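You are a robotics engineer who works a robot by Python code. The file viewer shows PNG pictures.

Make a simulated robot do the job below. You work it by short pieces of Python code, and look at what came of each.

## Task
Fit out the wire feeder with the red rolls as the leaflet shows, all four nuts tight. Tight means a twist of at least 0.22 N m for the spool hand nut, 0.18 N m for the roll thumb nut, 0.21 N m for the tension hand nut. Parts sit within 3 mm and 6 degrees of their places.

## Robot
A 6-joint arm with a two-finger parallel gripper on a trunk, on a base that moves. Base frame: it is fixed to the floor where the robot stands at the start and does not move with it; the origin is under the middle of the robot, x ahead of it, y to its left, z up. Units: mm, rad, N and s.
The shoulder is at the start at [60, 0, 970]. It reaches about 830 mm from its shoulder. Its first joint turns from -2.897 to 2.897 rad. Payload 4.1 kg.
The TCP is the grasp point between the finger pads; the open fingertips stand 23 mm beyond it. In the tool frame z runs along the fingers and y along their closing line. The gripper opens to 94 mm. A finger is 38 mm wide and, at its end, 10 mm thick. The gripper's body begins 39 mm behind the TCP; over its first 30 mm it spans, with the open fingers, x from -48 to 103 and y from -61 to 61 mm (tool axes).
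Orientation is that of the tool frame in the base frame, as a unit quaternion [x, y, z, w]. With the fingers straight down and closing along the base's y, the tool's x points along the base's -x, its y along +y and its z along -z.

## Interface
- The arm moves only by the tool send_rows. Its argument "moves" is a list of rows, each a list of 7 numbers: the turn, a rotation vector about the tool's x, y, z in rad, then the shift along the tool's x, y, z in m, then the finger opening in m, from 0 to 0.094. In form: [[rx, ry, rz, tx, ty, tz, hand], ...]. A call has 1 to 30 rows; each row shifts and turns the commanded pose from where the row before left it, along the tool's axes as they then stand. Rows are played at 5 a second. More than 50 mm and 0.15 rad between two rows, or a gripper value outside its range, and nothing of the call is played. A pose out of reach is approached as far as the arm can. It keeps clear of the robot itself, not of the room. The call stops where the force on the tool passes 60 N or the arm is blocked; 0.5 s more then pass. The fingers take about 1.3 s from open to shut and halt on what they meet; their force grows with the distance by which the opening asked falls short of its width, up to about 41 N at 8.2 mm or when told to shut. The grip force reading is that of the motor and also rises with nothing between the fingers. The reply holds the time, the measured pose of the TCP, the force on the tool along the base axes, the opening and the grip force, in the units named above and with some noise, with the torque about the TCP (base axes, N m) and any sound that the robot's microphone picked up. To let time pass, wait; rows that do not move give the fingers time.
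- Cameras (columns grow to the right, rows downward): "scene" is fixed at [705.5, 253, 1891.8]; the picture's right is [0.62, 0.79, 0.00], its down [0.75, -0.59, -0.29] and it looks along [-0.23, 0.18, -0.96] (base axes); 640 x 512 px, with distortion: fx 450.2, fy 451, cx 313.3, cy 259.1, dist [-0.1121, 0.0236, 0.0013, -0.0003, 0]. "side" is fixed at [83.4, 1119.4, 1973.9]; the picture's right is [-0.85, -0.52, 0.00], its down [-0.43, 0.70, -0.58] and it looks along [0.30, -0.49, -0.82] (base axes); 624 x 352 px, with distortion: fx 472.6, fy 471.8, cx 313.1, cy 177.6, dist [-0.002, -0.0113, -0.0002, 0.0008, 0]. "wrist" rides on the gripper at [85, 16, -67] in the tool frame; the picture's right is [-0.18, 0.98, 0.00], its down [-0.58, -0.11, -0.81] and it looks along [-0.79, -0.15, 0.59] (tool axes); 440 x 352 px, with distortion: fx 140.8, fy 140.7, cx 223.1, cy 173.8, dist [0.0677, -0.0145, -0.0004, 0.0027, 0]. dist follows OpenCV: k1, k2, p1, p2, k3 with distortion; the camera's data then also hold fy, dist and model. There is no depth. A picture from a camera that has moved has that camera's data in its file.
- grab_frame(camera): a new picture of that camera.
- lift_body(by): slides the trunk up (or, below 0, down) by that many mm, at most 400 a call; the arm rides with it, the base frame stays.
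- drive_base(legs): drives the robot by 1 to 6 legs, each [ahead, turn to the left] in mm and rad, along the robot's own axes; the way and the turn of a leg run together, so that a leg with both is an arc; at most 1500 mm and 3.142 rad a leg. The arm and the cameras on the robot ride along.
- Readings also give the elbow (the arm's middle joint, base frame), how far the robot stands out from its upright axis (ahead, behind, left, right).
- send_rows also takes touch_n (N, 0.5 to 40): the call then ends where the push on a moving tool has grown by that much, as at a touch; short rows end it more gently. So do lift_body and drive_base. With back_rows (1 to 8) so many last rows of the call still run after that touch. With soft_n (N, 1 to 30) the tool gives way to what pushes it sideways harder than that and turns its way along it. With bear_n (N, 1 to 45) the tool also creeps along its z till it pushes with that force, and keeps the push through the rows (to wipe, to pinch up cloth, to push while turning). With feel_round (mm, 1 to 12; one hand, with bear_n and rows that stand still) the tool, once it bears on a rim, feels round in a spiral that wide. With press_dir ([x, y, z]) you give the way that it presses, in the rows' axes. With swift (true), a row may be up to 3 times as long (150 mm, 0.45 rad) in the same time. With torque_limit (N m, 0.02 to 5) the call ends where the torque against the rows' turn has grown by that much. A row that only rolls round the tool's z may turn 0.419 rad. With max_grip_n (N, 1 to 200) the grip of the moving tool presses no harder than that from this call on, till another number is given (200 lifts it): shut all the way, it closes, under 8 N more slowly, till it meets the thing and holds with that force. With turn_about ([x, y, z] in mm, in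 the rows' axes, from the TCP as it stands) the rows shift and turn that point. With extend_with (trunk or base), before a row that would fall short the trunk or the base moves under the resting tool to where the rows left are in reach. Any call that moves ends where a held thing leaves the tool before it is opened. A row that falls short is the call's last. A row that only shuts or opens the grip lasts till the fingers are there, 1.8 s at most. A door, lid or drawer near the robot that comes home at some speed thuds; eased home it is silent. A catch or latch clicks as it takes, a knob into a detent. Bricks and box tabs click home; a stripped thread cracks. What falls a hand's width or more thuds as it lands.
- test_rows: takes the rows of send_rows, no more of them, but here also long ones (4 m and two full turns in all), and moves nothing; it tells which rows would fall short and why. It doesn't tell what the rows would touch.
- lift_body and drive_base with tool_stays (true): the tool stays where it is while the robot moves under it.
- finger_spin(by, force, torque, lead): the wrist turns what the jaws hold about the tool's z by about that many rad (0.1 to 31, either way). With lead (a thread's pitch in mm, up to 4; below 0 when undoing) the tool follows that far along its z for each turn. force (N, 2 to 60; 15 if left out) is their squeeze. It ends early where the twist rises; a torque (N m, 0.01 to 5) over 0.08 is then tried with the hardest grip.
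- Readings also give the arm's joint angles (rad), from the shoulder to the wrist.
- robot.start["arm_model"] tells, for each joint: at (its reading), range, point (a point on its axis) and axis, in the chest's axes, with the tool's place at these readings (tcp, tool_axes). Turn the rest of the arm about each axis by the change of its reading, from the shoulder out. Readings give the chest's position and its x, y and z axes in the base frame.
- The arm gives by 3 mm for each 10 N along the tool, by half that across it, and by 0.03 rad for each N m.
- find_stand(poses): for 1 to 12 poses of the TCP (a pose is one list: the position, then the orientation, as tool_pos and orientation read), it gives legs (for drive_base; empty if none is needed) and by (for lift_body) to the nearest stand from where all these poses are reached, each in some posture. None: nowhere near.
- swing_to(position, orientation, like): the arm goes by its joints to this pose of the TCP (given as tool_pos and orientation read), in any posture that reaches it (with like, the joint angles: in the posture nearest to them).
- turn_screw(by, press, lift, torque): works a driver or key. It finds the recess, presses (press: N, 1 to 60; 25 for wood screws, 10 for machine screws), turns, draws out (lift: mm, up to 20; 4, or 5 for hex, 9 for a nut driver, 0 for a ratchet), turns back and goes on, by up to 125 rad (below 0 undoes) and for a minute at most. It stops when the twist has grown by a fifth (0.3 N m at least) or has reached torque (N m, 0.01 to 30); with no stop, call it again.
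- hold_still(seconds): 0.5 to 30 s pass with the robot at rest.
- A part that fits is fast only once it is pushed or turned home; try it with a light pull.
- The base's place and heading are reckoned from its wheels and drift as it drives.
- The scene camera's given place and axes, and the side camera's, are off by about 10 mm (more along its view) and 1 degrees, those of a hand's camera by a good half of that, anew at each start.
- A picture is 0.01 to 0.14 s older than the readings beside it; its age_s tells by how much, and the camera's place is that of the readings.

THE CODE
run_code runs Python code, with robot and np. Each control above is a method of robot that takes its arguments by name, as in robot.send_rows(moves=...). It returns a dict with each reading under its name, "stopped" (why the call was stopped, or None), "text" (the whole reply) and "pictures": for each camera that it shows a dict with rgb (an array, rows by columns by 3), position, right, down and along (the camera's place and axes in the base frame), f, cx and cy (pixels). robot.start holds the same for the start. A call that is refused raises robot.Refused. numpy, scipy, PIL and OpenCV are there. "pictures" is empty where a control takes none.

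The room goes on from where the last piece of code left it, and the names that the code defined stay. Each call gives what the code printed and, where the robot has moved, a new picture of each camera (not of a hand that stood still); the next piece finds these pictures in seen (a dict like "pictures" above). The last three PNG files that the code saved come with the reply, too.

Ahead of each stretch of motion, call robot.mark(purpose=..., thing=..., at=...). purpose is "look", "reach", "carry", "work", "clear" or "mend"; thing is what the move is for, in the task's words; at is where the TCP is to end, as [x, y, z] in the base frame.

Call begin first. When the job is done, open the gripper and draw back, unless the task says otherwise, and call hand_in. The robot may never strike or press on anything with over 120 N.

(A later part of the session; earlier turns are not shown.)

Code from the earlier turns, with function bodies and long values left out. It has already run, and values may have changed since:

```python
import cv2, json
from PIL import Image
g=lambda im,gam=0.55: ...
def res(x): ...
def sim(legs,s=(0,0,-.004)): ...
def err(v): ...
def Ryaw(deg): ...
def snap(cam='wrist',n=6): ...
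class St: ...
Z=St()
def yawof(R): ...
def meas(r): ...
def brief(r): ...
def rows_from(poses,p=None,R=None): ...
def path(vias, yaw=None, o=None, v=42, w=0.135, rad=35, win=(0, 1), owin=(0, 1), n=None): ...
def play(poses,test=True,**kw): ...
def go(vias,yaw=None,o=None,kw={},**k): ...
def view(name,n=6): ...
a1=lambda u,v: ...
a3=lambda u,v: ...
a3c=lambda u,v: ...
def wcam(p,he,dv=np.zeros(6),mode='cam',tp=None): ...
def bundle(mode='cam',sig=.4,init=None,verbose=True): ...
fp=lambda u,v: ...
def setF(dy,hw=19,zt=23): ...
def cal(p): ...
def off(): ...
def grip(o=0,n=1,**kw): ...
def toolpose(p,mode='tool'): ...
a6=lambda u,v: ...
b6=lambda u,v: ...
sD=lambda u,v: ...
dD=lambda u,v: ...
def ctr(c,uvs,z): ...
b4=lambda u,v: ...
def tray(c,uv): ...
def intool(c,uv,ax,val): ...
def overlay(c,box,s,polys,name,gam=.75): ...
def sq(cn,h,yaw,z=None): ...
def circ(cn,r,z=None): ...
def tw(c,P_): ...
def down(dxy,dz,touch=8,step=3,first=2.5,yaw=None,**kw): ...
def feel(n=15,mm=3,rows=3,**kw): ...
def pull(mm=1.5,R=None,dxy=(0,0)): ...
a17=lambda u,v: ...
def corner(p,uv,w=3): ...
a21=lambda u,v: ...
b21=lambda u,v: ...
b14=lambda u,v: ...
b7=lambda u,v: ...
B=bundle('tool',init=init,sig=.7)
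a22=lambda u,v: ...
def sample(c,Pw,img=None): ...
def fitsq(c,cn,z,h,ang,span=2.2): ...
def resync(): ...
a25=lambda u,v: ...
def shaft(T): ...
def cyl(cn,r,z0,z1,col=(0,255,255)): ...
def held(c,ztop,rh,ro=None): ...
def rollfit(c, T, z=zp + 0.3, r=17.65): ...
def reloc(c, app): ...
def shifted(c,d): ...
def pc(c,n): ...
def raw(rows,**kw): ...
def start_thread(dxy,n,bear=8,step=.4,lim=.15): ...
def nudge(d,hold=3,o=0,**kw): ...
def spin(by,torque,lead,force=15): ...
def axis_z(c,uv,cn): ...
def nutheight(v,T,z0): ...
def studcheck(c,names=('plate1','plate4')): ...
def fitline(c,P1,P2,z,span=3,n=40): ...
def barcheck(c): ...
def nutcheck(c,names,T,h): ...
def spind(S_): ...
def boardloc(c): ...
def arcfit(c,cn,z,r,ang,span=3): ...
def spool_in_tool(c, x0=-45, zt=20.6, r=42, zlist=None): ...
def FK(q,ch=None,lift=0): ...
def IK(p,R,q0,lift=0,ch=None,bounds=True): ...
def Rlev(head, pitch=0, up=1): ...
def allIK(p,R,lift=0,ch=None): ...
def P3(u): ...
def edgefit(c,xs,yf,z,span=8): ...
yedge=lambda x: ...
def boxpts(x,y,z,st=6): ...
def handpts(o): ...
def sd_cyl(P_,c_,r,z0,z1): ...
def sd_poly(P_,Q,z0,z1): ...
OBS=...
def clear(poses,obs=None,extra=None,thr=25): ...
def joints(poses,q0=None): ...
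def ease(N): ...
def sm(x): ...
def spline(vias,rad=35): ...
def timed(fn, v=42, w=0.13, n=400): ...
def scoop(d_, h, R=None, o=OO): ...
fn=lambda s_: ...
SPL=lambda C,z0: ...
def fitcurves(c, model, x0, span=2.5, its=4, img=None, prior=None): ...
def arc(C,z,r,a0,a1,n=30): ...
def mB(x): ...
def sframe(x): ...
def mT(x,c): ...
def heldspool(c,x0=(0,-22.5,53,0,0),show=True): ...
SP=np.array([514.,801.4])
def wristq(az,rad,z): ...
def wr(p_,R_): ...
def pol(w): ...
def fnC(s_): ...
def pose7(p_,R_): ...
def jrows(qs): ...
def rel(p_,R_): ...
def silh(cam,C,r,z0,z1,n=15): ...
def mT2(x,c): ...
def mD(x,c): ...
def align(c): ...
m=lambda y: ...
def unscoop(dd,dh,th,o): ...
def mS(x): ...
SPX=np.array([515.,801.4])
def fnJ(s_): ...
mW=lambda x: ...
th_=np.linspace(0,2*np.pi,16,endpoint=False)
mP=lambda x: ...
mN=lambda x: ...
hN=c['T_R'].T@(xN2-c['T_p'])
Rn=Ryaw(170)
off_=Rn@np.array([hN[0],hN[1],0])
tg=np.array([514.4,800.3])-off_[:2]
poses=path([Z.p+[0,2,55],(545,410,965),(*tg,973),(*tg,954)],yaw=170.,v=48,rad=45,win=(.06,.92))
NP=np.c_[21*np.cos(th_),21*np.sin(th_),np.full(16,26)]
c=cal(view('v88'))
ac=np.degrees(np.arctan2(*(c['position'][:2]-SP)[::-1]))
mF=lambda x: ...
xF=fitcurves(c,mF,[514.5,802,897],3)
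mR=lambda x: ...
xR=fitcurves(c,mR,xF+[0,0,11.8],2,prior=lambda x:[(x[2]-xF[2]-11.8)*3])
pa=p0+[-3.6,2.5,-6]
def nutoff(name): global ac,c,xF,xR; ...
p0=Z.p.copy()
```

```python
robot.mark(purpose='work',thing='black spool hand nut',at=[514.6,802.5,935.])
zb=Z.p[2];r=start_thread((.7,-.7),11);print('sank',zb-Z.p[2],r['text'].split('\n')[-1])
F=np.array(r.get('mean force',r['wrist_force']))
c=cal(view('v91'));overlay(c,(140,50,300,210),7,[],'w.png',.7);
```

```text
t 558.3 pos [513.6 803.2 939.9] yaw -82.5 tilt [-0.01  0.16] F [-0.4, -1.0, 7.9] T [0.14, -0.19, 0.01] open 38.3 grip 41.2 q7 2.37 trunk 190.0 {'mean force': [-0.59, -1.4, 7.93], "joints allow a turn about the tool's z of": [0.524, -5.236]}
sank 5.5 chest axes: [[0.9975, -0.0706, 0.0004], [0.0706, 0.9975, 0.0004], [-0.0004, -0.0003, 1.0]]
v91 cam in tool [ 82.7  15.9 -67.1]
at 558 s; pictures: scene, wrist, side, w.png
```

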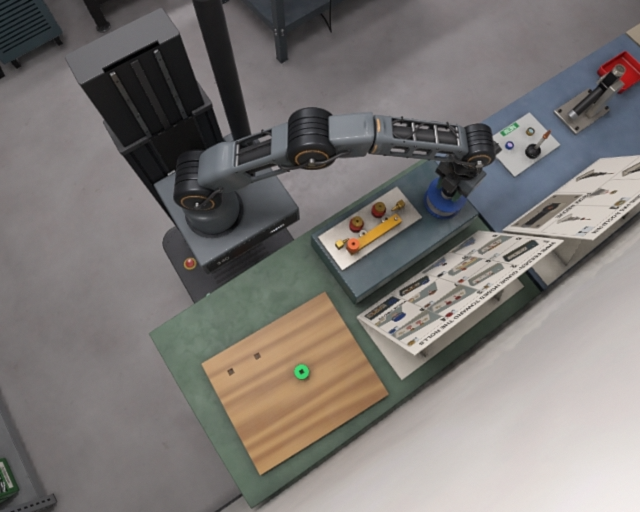

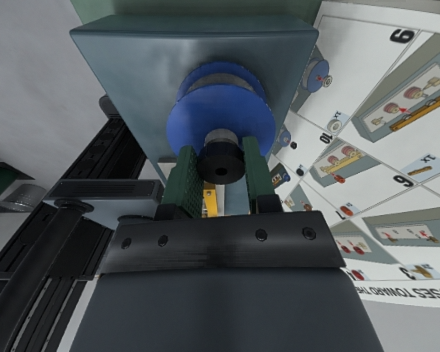

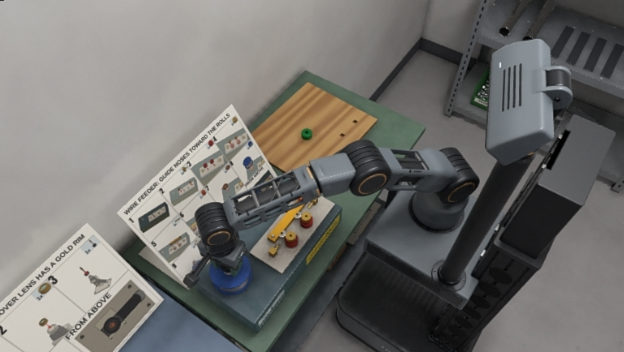

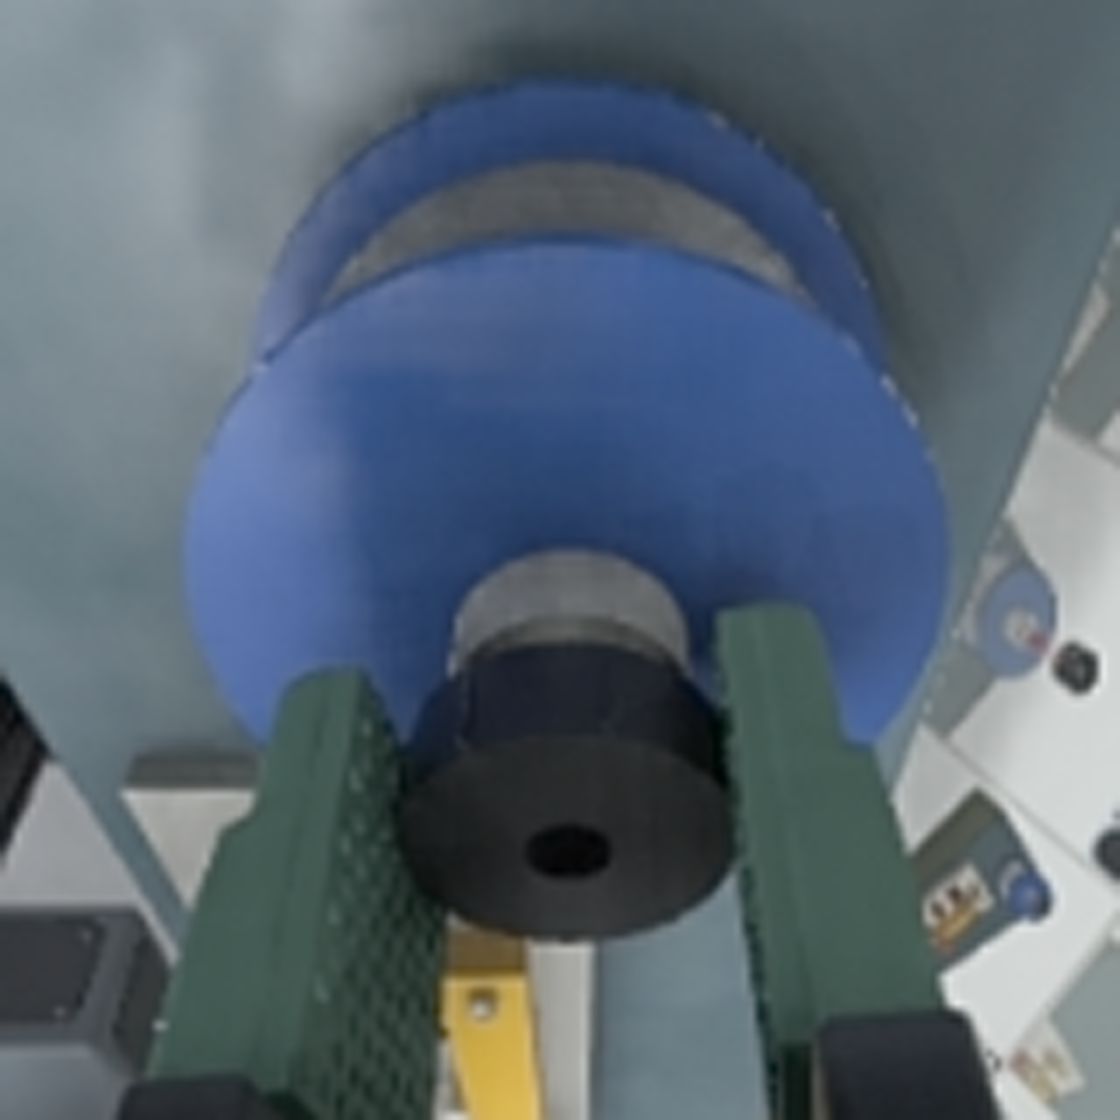

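```python
zb=Z.p[2];r=nudge([.28*F[0],.28*F[1],5]);print('rose',Z.p[2]-zb)
c=cal(view('v92'));ac=np.degrees(np.arctan2(*(c['position'][:2]-SP)[::-1]))
xF=fitcurves(c,mF,xF,3)
mN=lambda x:[arc(x,x[2],20,ac-60,ac+60,30),arc(x,x[2],20,ac+130,ac+230,30),arc(x,x[2],5.2,0,355,30),arc(x,x[2]-13.75,20,ac-50,ac+50,25)]
xN2=fitcurves(c,mN,tw(c,hN),2.5);print('spool',xF.round(2),'nut top',xN2.round(2),'above spool',xN2[2]-xF[2],'in tool',(c['T_R'].T@(xN2-c['T_p'])).round(2))
overlay(c,(140,50,300,210),7,[(np.r_[q,q[::-1]],(255,0,0)) for q in mN(xN2)],'w.png',.6);
```

```text
t 559.2 pos [513.6 803.3 939.9] yaw -82.3 tilt [-0.09  0.08] F [0.9, 0.7, -1.7] T [0.18, -0.34, -0.02] open 38.3 grip 40.9 q7 2.368 trunk 190.0 {'mean force': [0.6, 0.89, -1.88], "joints allow a turn about the tool's z of": [0.524, -5.236]}
rose 0.0
v92 cam in tool [ 83.   16.  -67.9]
  res [(0.08, 0.18), (0.01, 0.12), (0.79, 0.97), (-0.13, 0.18)]
  res [(0.1, 0.2), (-0.0, 0.1), (-0.1, 0.1), (-0.0, 0.1)]
spool [513.59 801.97 896.71] nut top [513.73 802.37 931.5 ] above spool 34.78764681532755 in tool [-0.96  0.01  8.4 ]
at 559 s; pictures: scene, wrist, side, w.png
```

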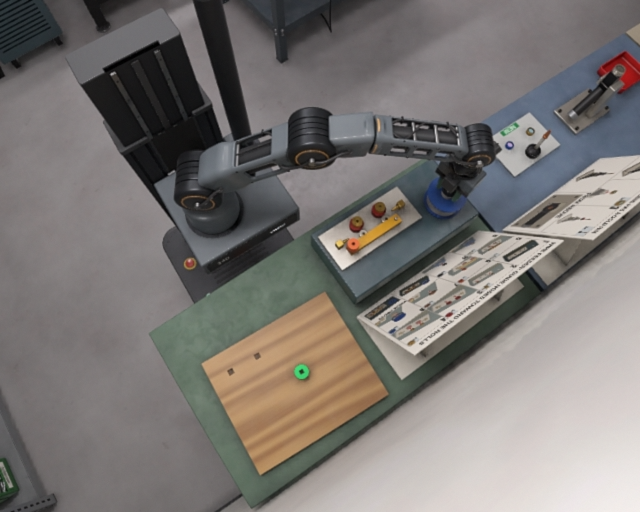

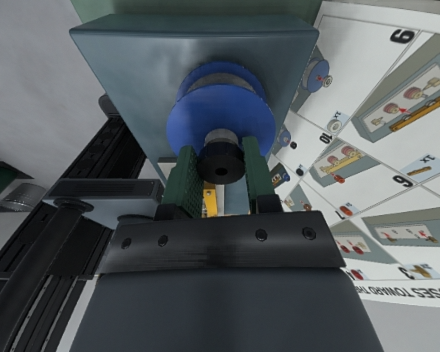

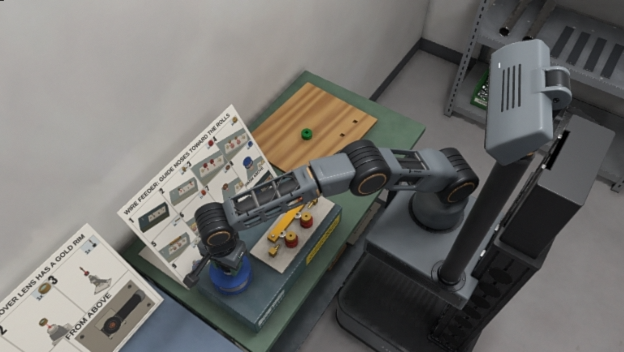

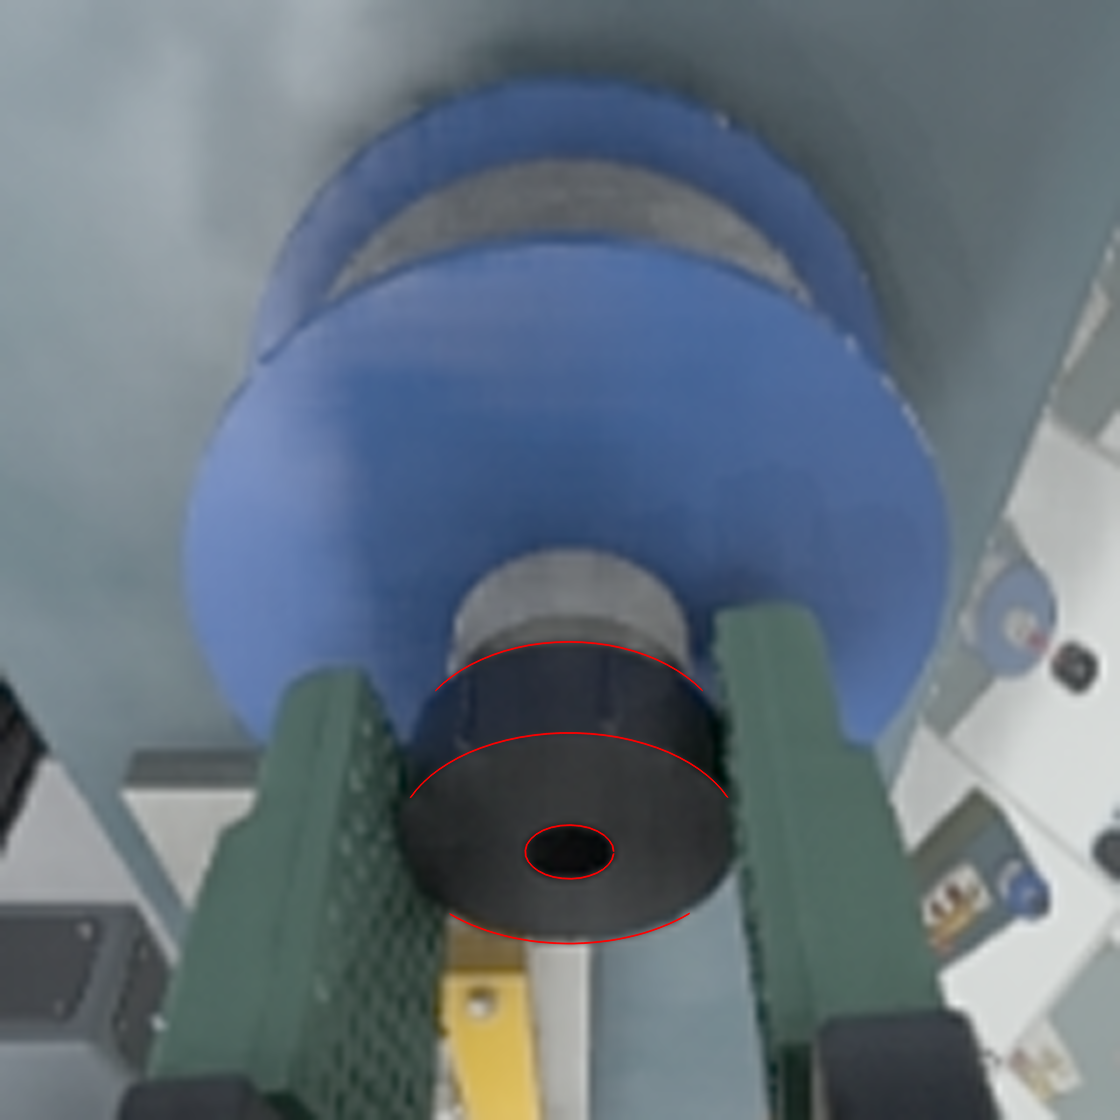

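```python
r=spin(31,.33,1.5);print(r['text'].split('\n')[-2:])
def nutlook(name):
    global ac,xF,xN2,c
    c=cal(view(name));ac=np.degrees(np.arctan2(*(c['position'][:2]-SP)[::-1]))
    xF=fitcurves(c,mF,xF,3);xN2=fitcurves(c,mN,tw(c,[0,0,8.5]),3)
    print('spool',xF.round(2),'nut top',xN2.round(2),'above spool',round(xN2[2]-xF[2],2),'in tool',(c['T_R'].T@(xN2-c['T_p'])).round(2))
    overlay(c,(140,50,300,210),7,[(np.r_[q,q[::-1]],(255,0,0)) for q in mN(xN2)],'w.png',.6)
nutlook('v93')
```

```text
t 623.2 pos [514.  801.5 935.4] yaw -92.8 tilt [-0.32  0.17] F [0.4, 0.0, 0.3] T [0.01, 0.0, 0.0] open 59.4 grip 0.0 q7 2.548 trunk 190.0 {'mean force': [-0.22, -0.23, -0.57], 'fingers rolled': 15.882, 'strokes': 6}
['fingers rolled: 15.882', 'strokes: 6']
v93 cam in tool [ 84.4  15.5 -67.9]
  res [(0.24, 0.44), (-0.02, 0.29), (0.9, 1.08), (-0.12, 0.19)]
  res [(-0.0, 0.3), (0.05, 0.1), (-0.05, 0.1), (0.1, 0.1)]
spool [513.86 800.58 896.47] nut top [513.82 800.81 927.28] above spool 30.81 in tool [-0.73 -0.1   8.12]
at 623 s; pictures: scene, wrist, side, w.png
```

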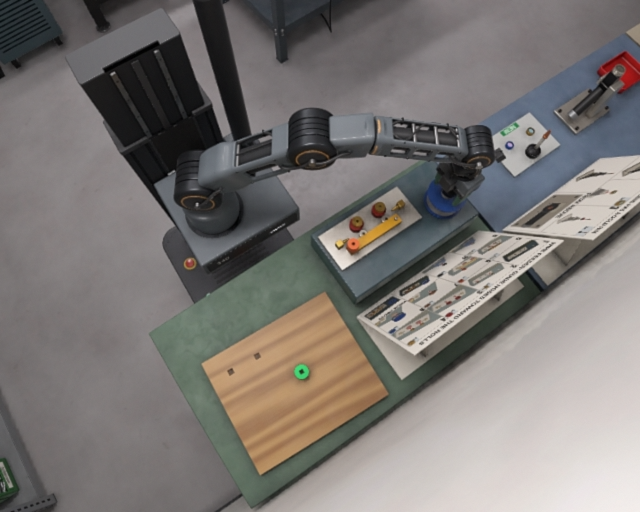

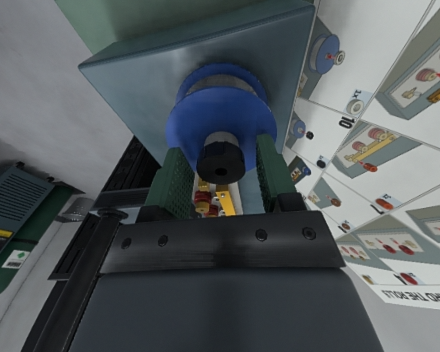

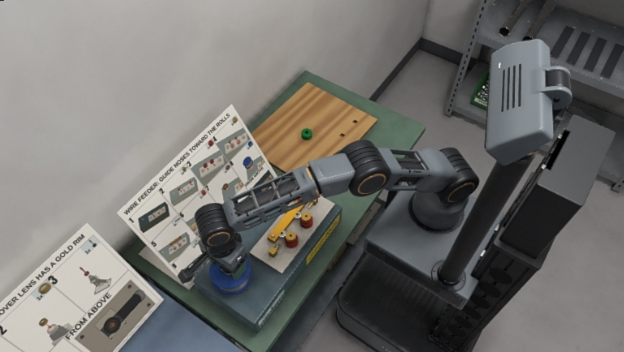

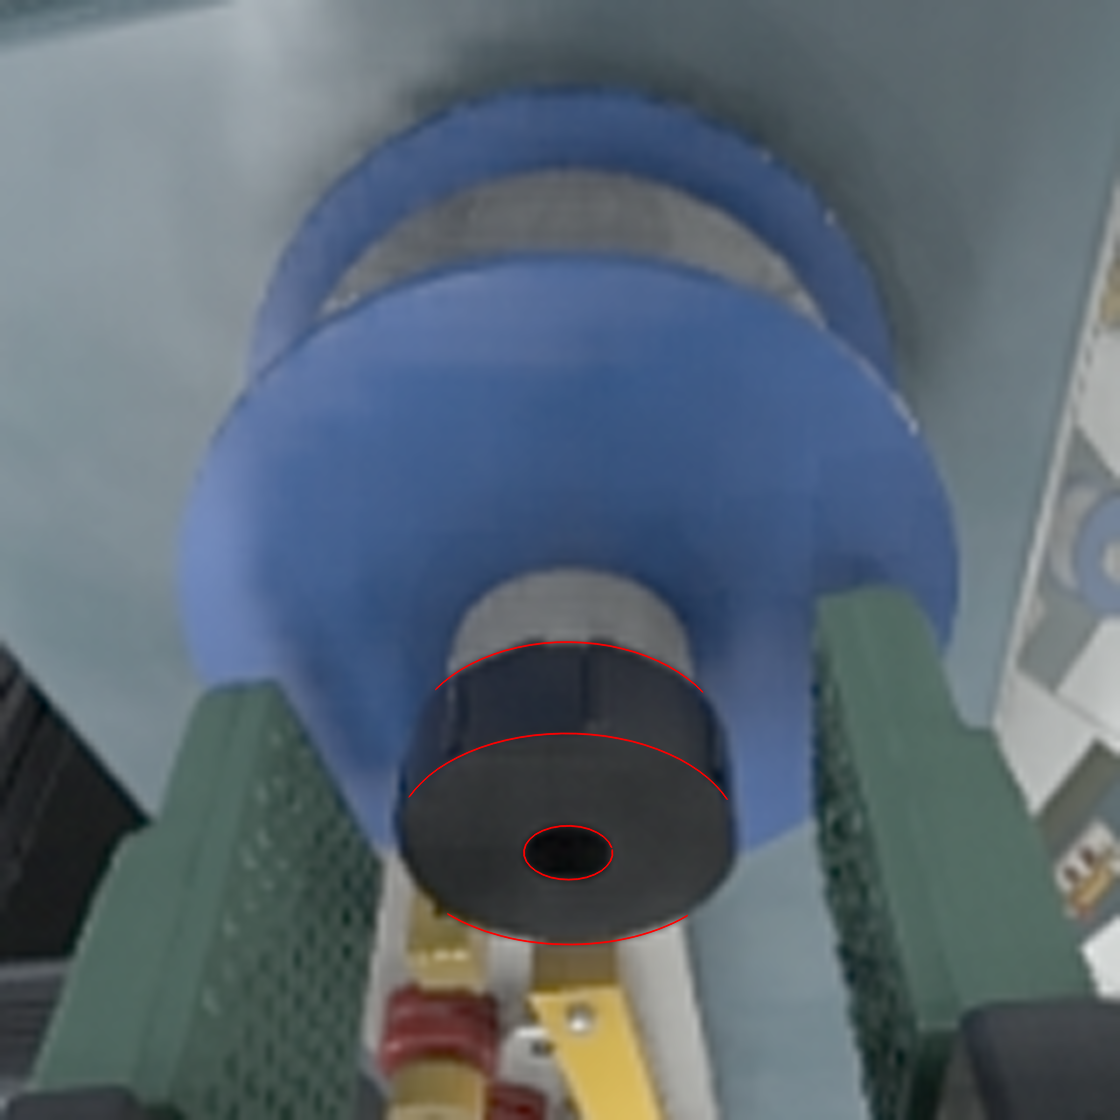

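```python
r=spin(15,.33,1.5);print(r['text'].split('\n')[-3:])
nutlook('v94')
```

```text
t 661.2 pos [515.  802.8 932.7] yaw 6.7 tilt [-0.34 -0.02] F [-0.2, 0.2, 0.5] T [0.0, 0.02, 0.0] open 59.0 grip 0.0 q7 0.815 trunk 190.0 {'stopped': 'the twist at the wrist rose to the torque asked for', 'mean force': [-0.01, -0.15, -0.04], 'fingers rolled': 5.411, 'strokes': 4}
['fingers rolled: 5.411', 'strokes: 4', 'stopped: the twist at the wrist rose to the torque asked for']
v94 cam in tool [ 85.8  14.4 -68.5]
  res [(0.07, 0.43), (0.01, 0.11), (0.51, 0.53), (-0.79, 0.8)]
  res [(-0.01, 0.15), (-0.0, 0.11), (0.09, 0.1), (-0.01, 0.09)]
spool [515.63 802.39 896.14] nut top [515.02 802.5  925.69] above spool 29.55 in tool [-0.04 -0.3   7.01]
at 661 s; pictures: scene, wrist, side, w.png
```

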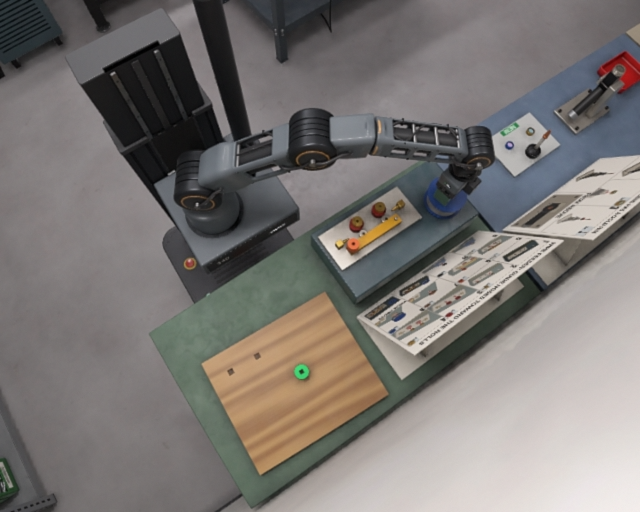

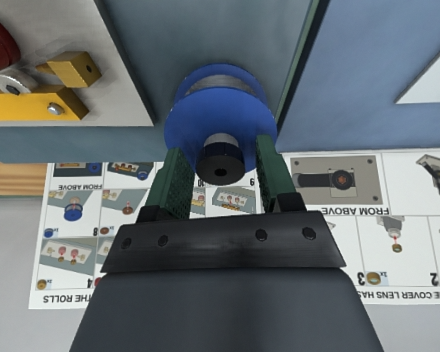

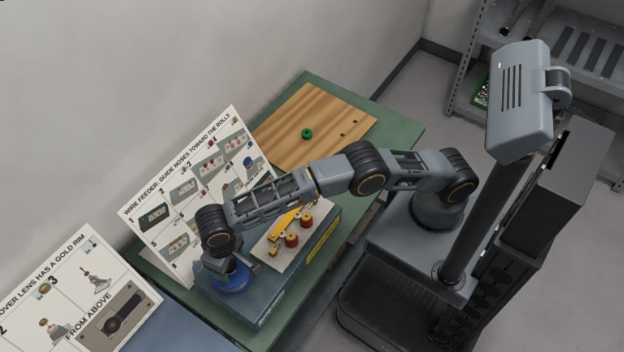

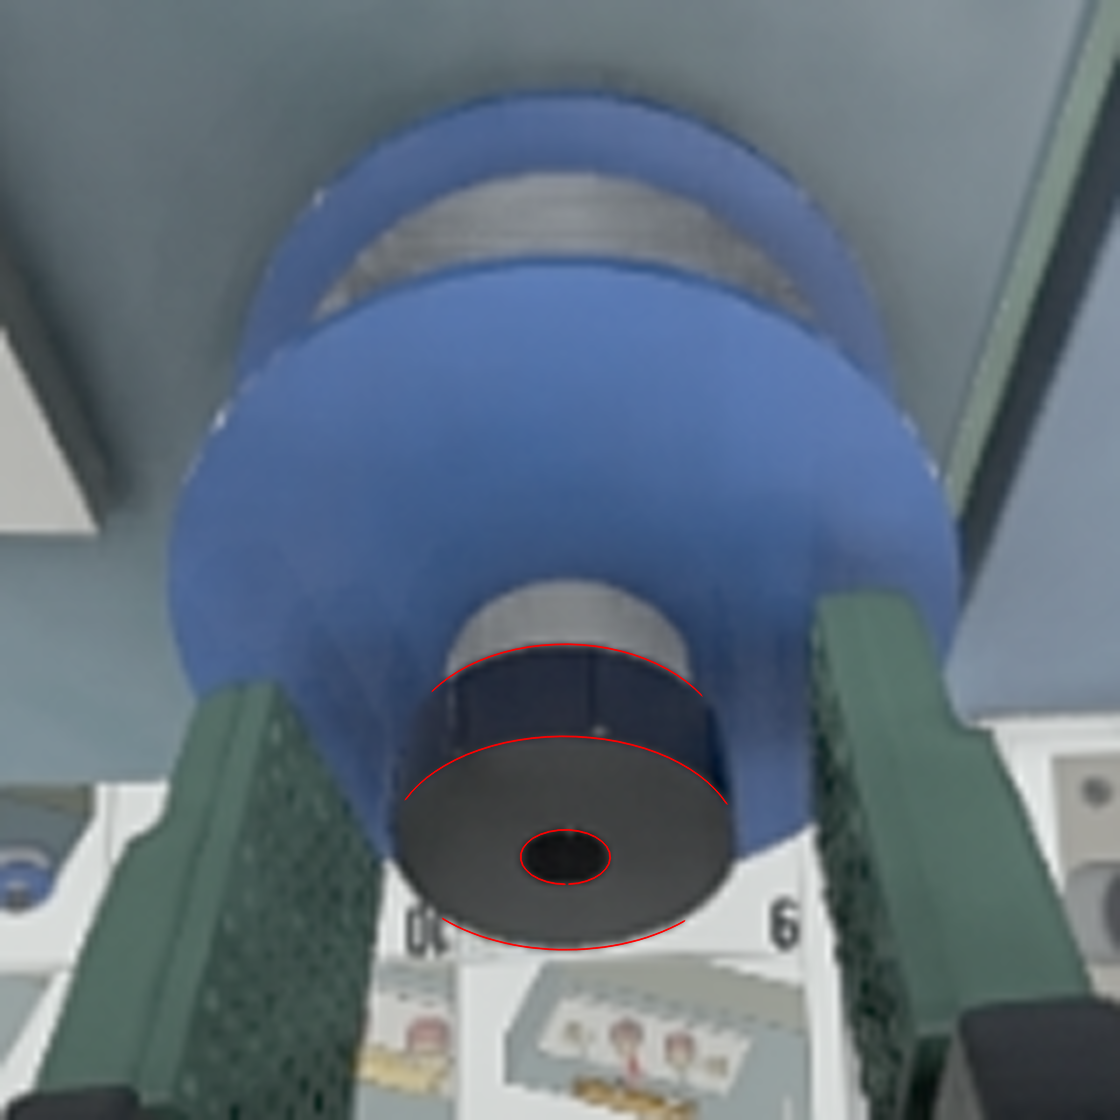

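```python
pe=np.array([410.,690.,1085.])
robot.mark(purpose='clear',thing='black spool hand nut',at=[float(x) for x in pe])
OBS['black']=lambda P_:sd_cyl(P_,SPX,21,909,927)
poses=path([Z.p+[0,0,70],pe],o=90,v=42,rad=40,owin=(.1,.6));clear(poses,thr=30)
r=play(poses)
c=cal(view('v95'));s=snap('scene',10);cS=dict(B.c['S'],rgbf=s['rgbf'],rgb=s['rgb']);d=snap('side',10);cD=dict(B.c['D'],rgbf=d['rgbf'],rgb=d['rgb'])
Image.fromarray(cv2.resize(g(c['rgbf'],.8)[:240],None,fx=3.4,fy=3.4,interpolation=cv2.INTER_CUBIC)).save('w.png')
overlay(cS,(290,140,570,390),5,[],'s.png');overlay(cD,(110,95,360,335),5,[],'d.png');
```

```text
{('fing', 'black'): (7.1, 0), ('fing', 'white'): (17.5, 0), ('fing', 'stud'): (20.3, 0), ('fing', 'spool'): (24.4, 0)}
t 663.2 pos [ 409.1  685.7 1086.3] yaw 6.7 tilt [-0.12  0.11] F [0.4, 0.0, 0.1] T [-0.01, -0.03, 0.0] open 90.2 grip 0.1 q7 0.85 trunk 190.0 {"joints allow a turn about the tool's z of": [2.094, -3.84]}
   off cmd [-0.9 -4.3  1.3] rows 8
v95 cam in tool [ 84.8  15.9 -67.9]
at 663 s; pictures: scene, wrist, side, w.png, s.png, d.png
```

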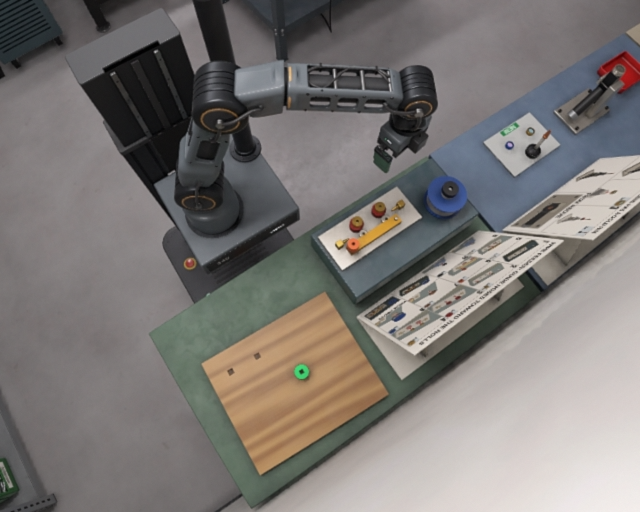

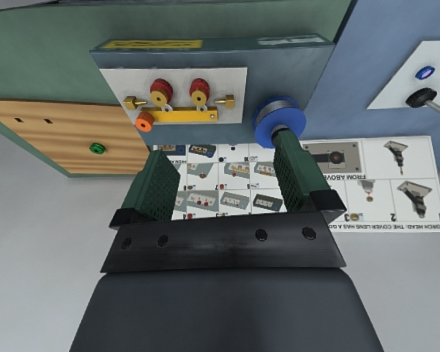

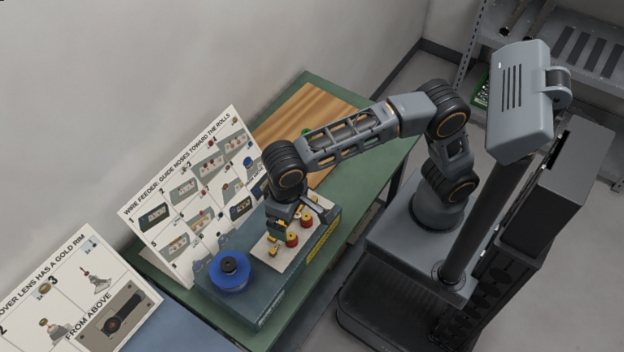

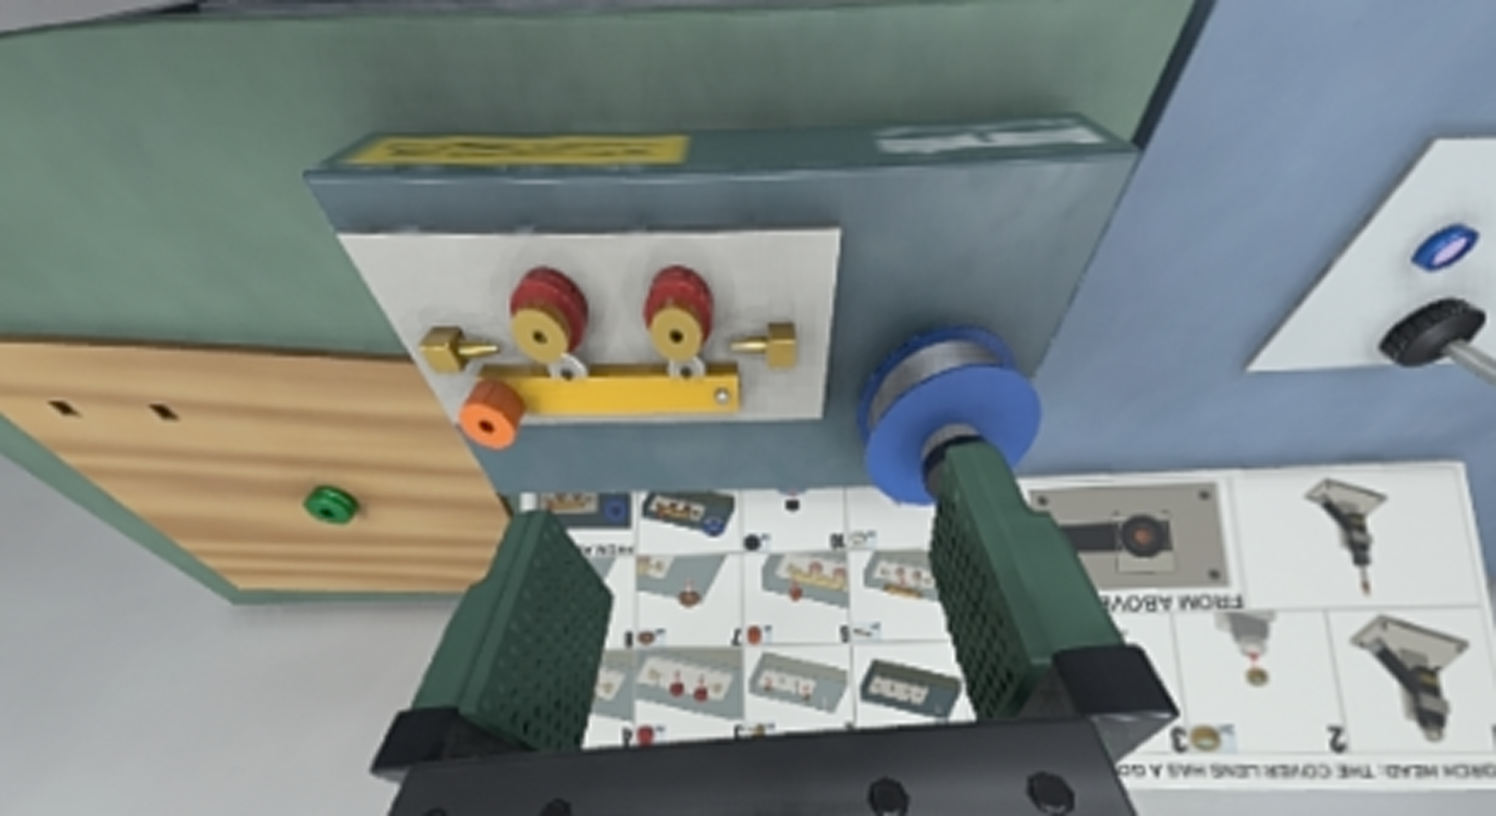

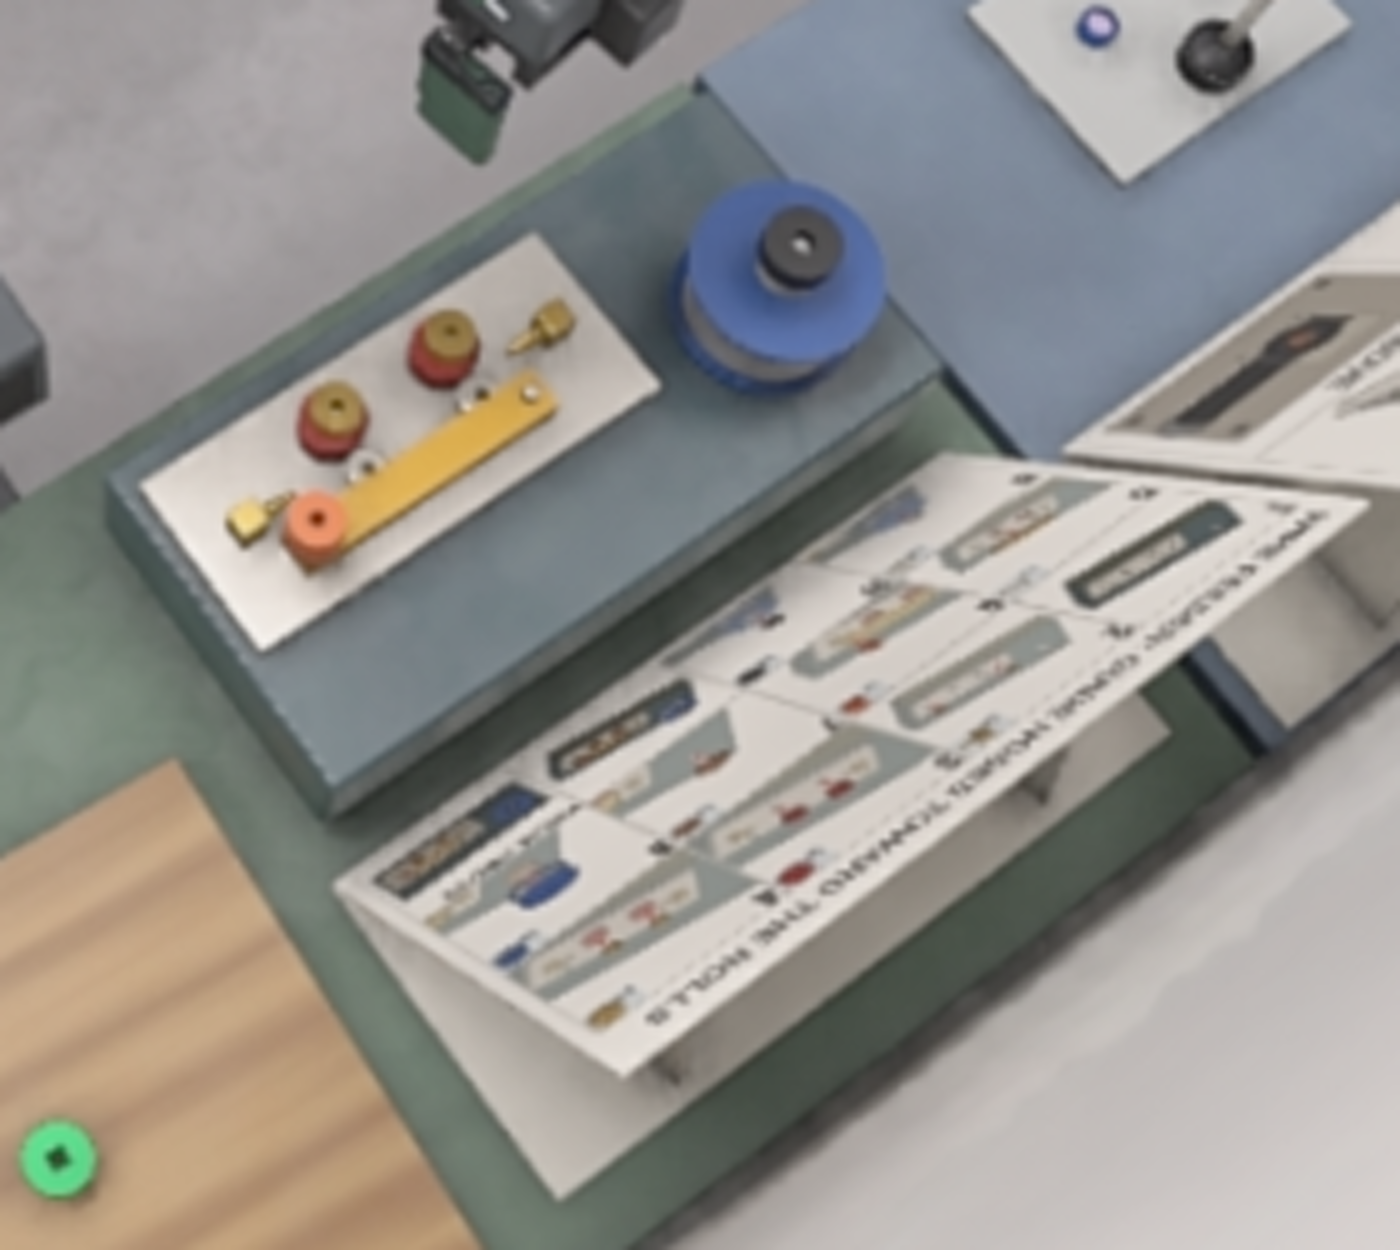

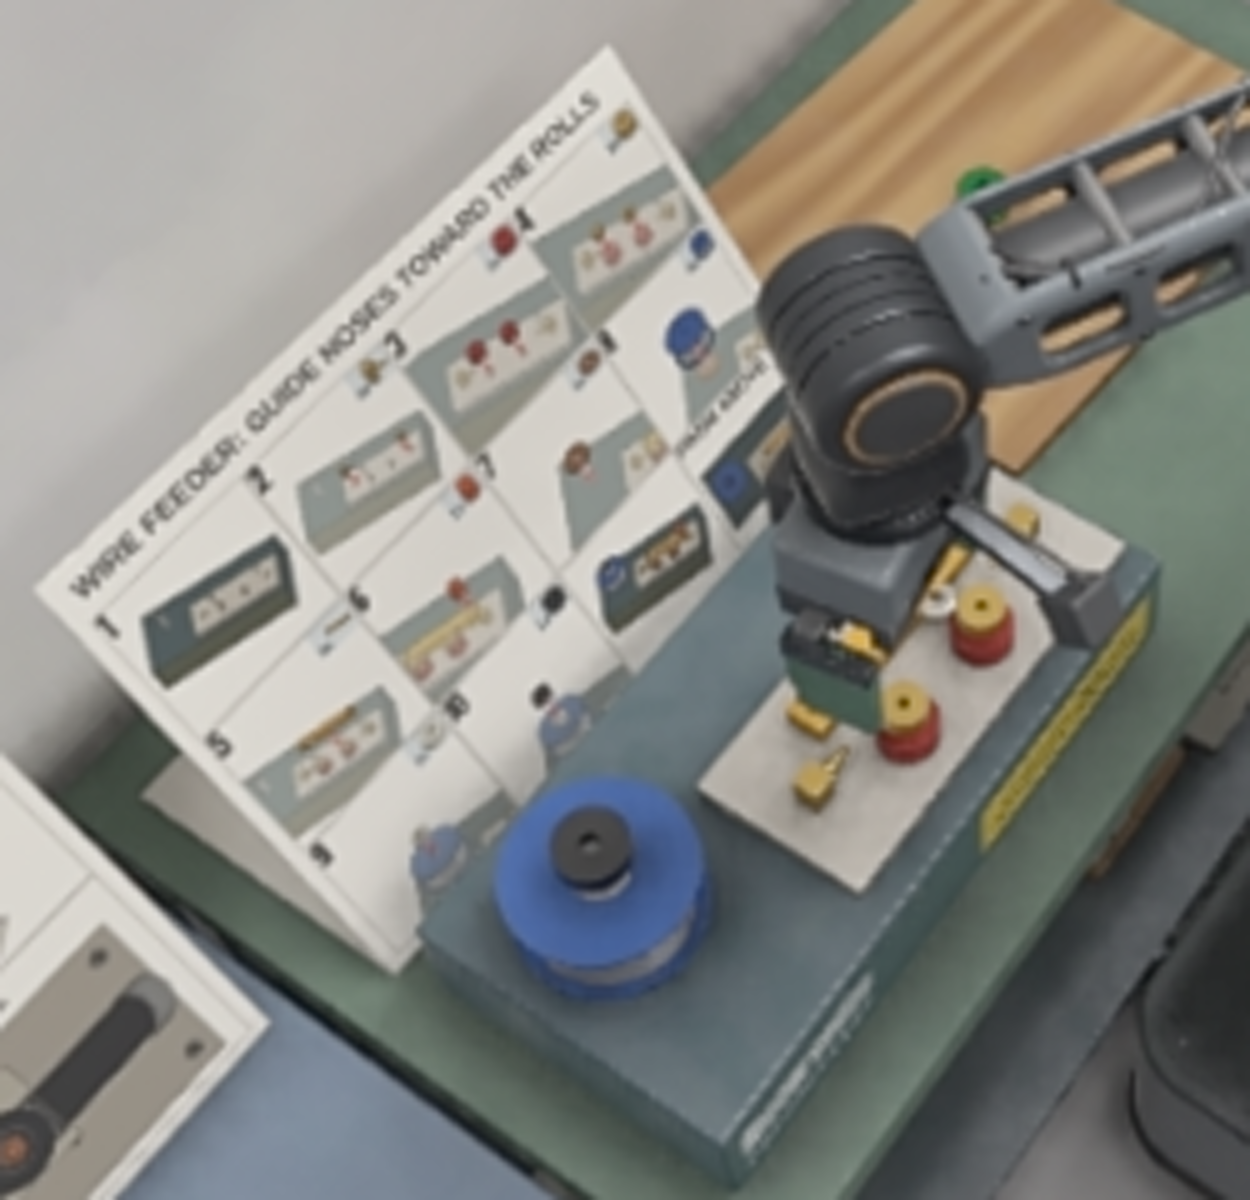

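Request:
hand_in()

```text
Handed in.
```

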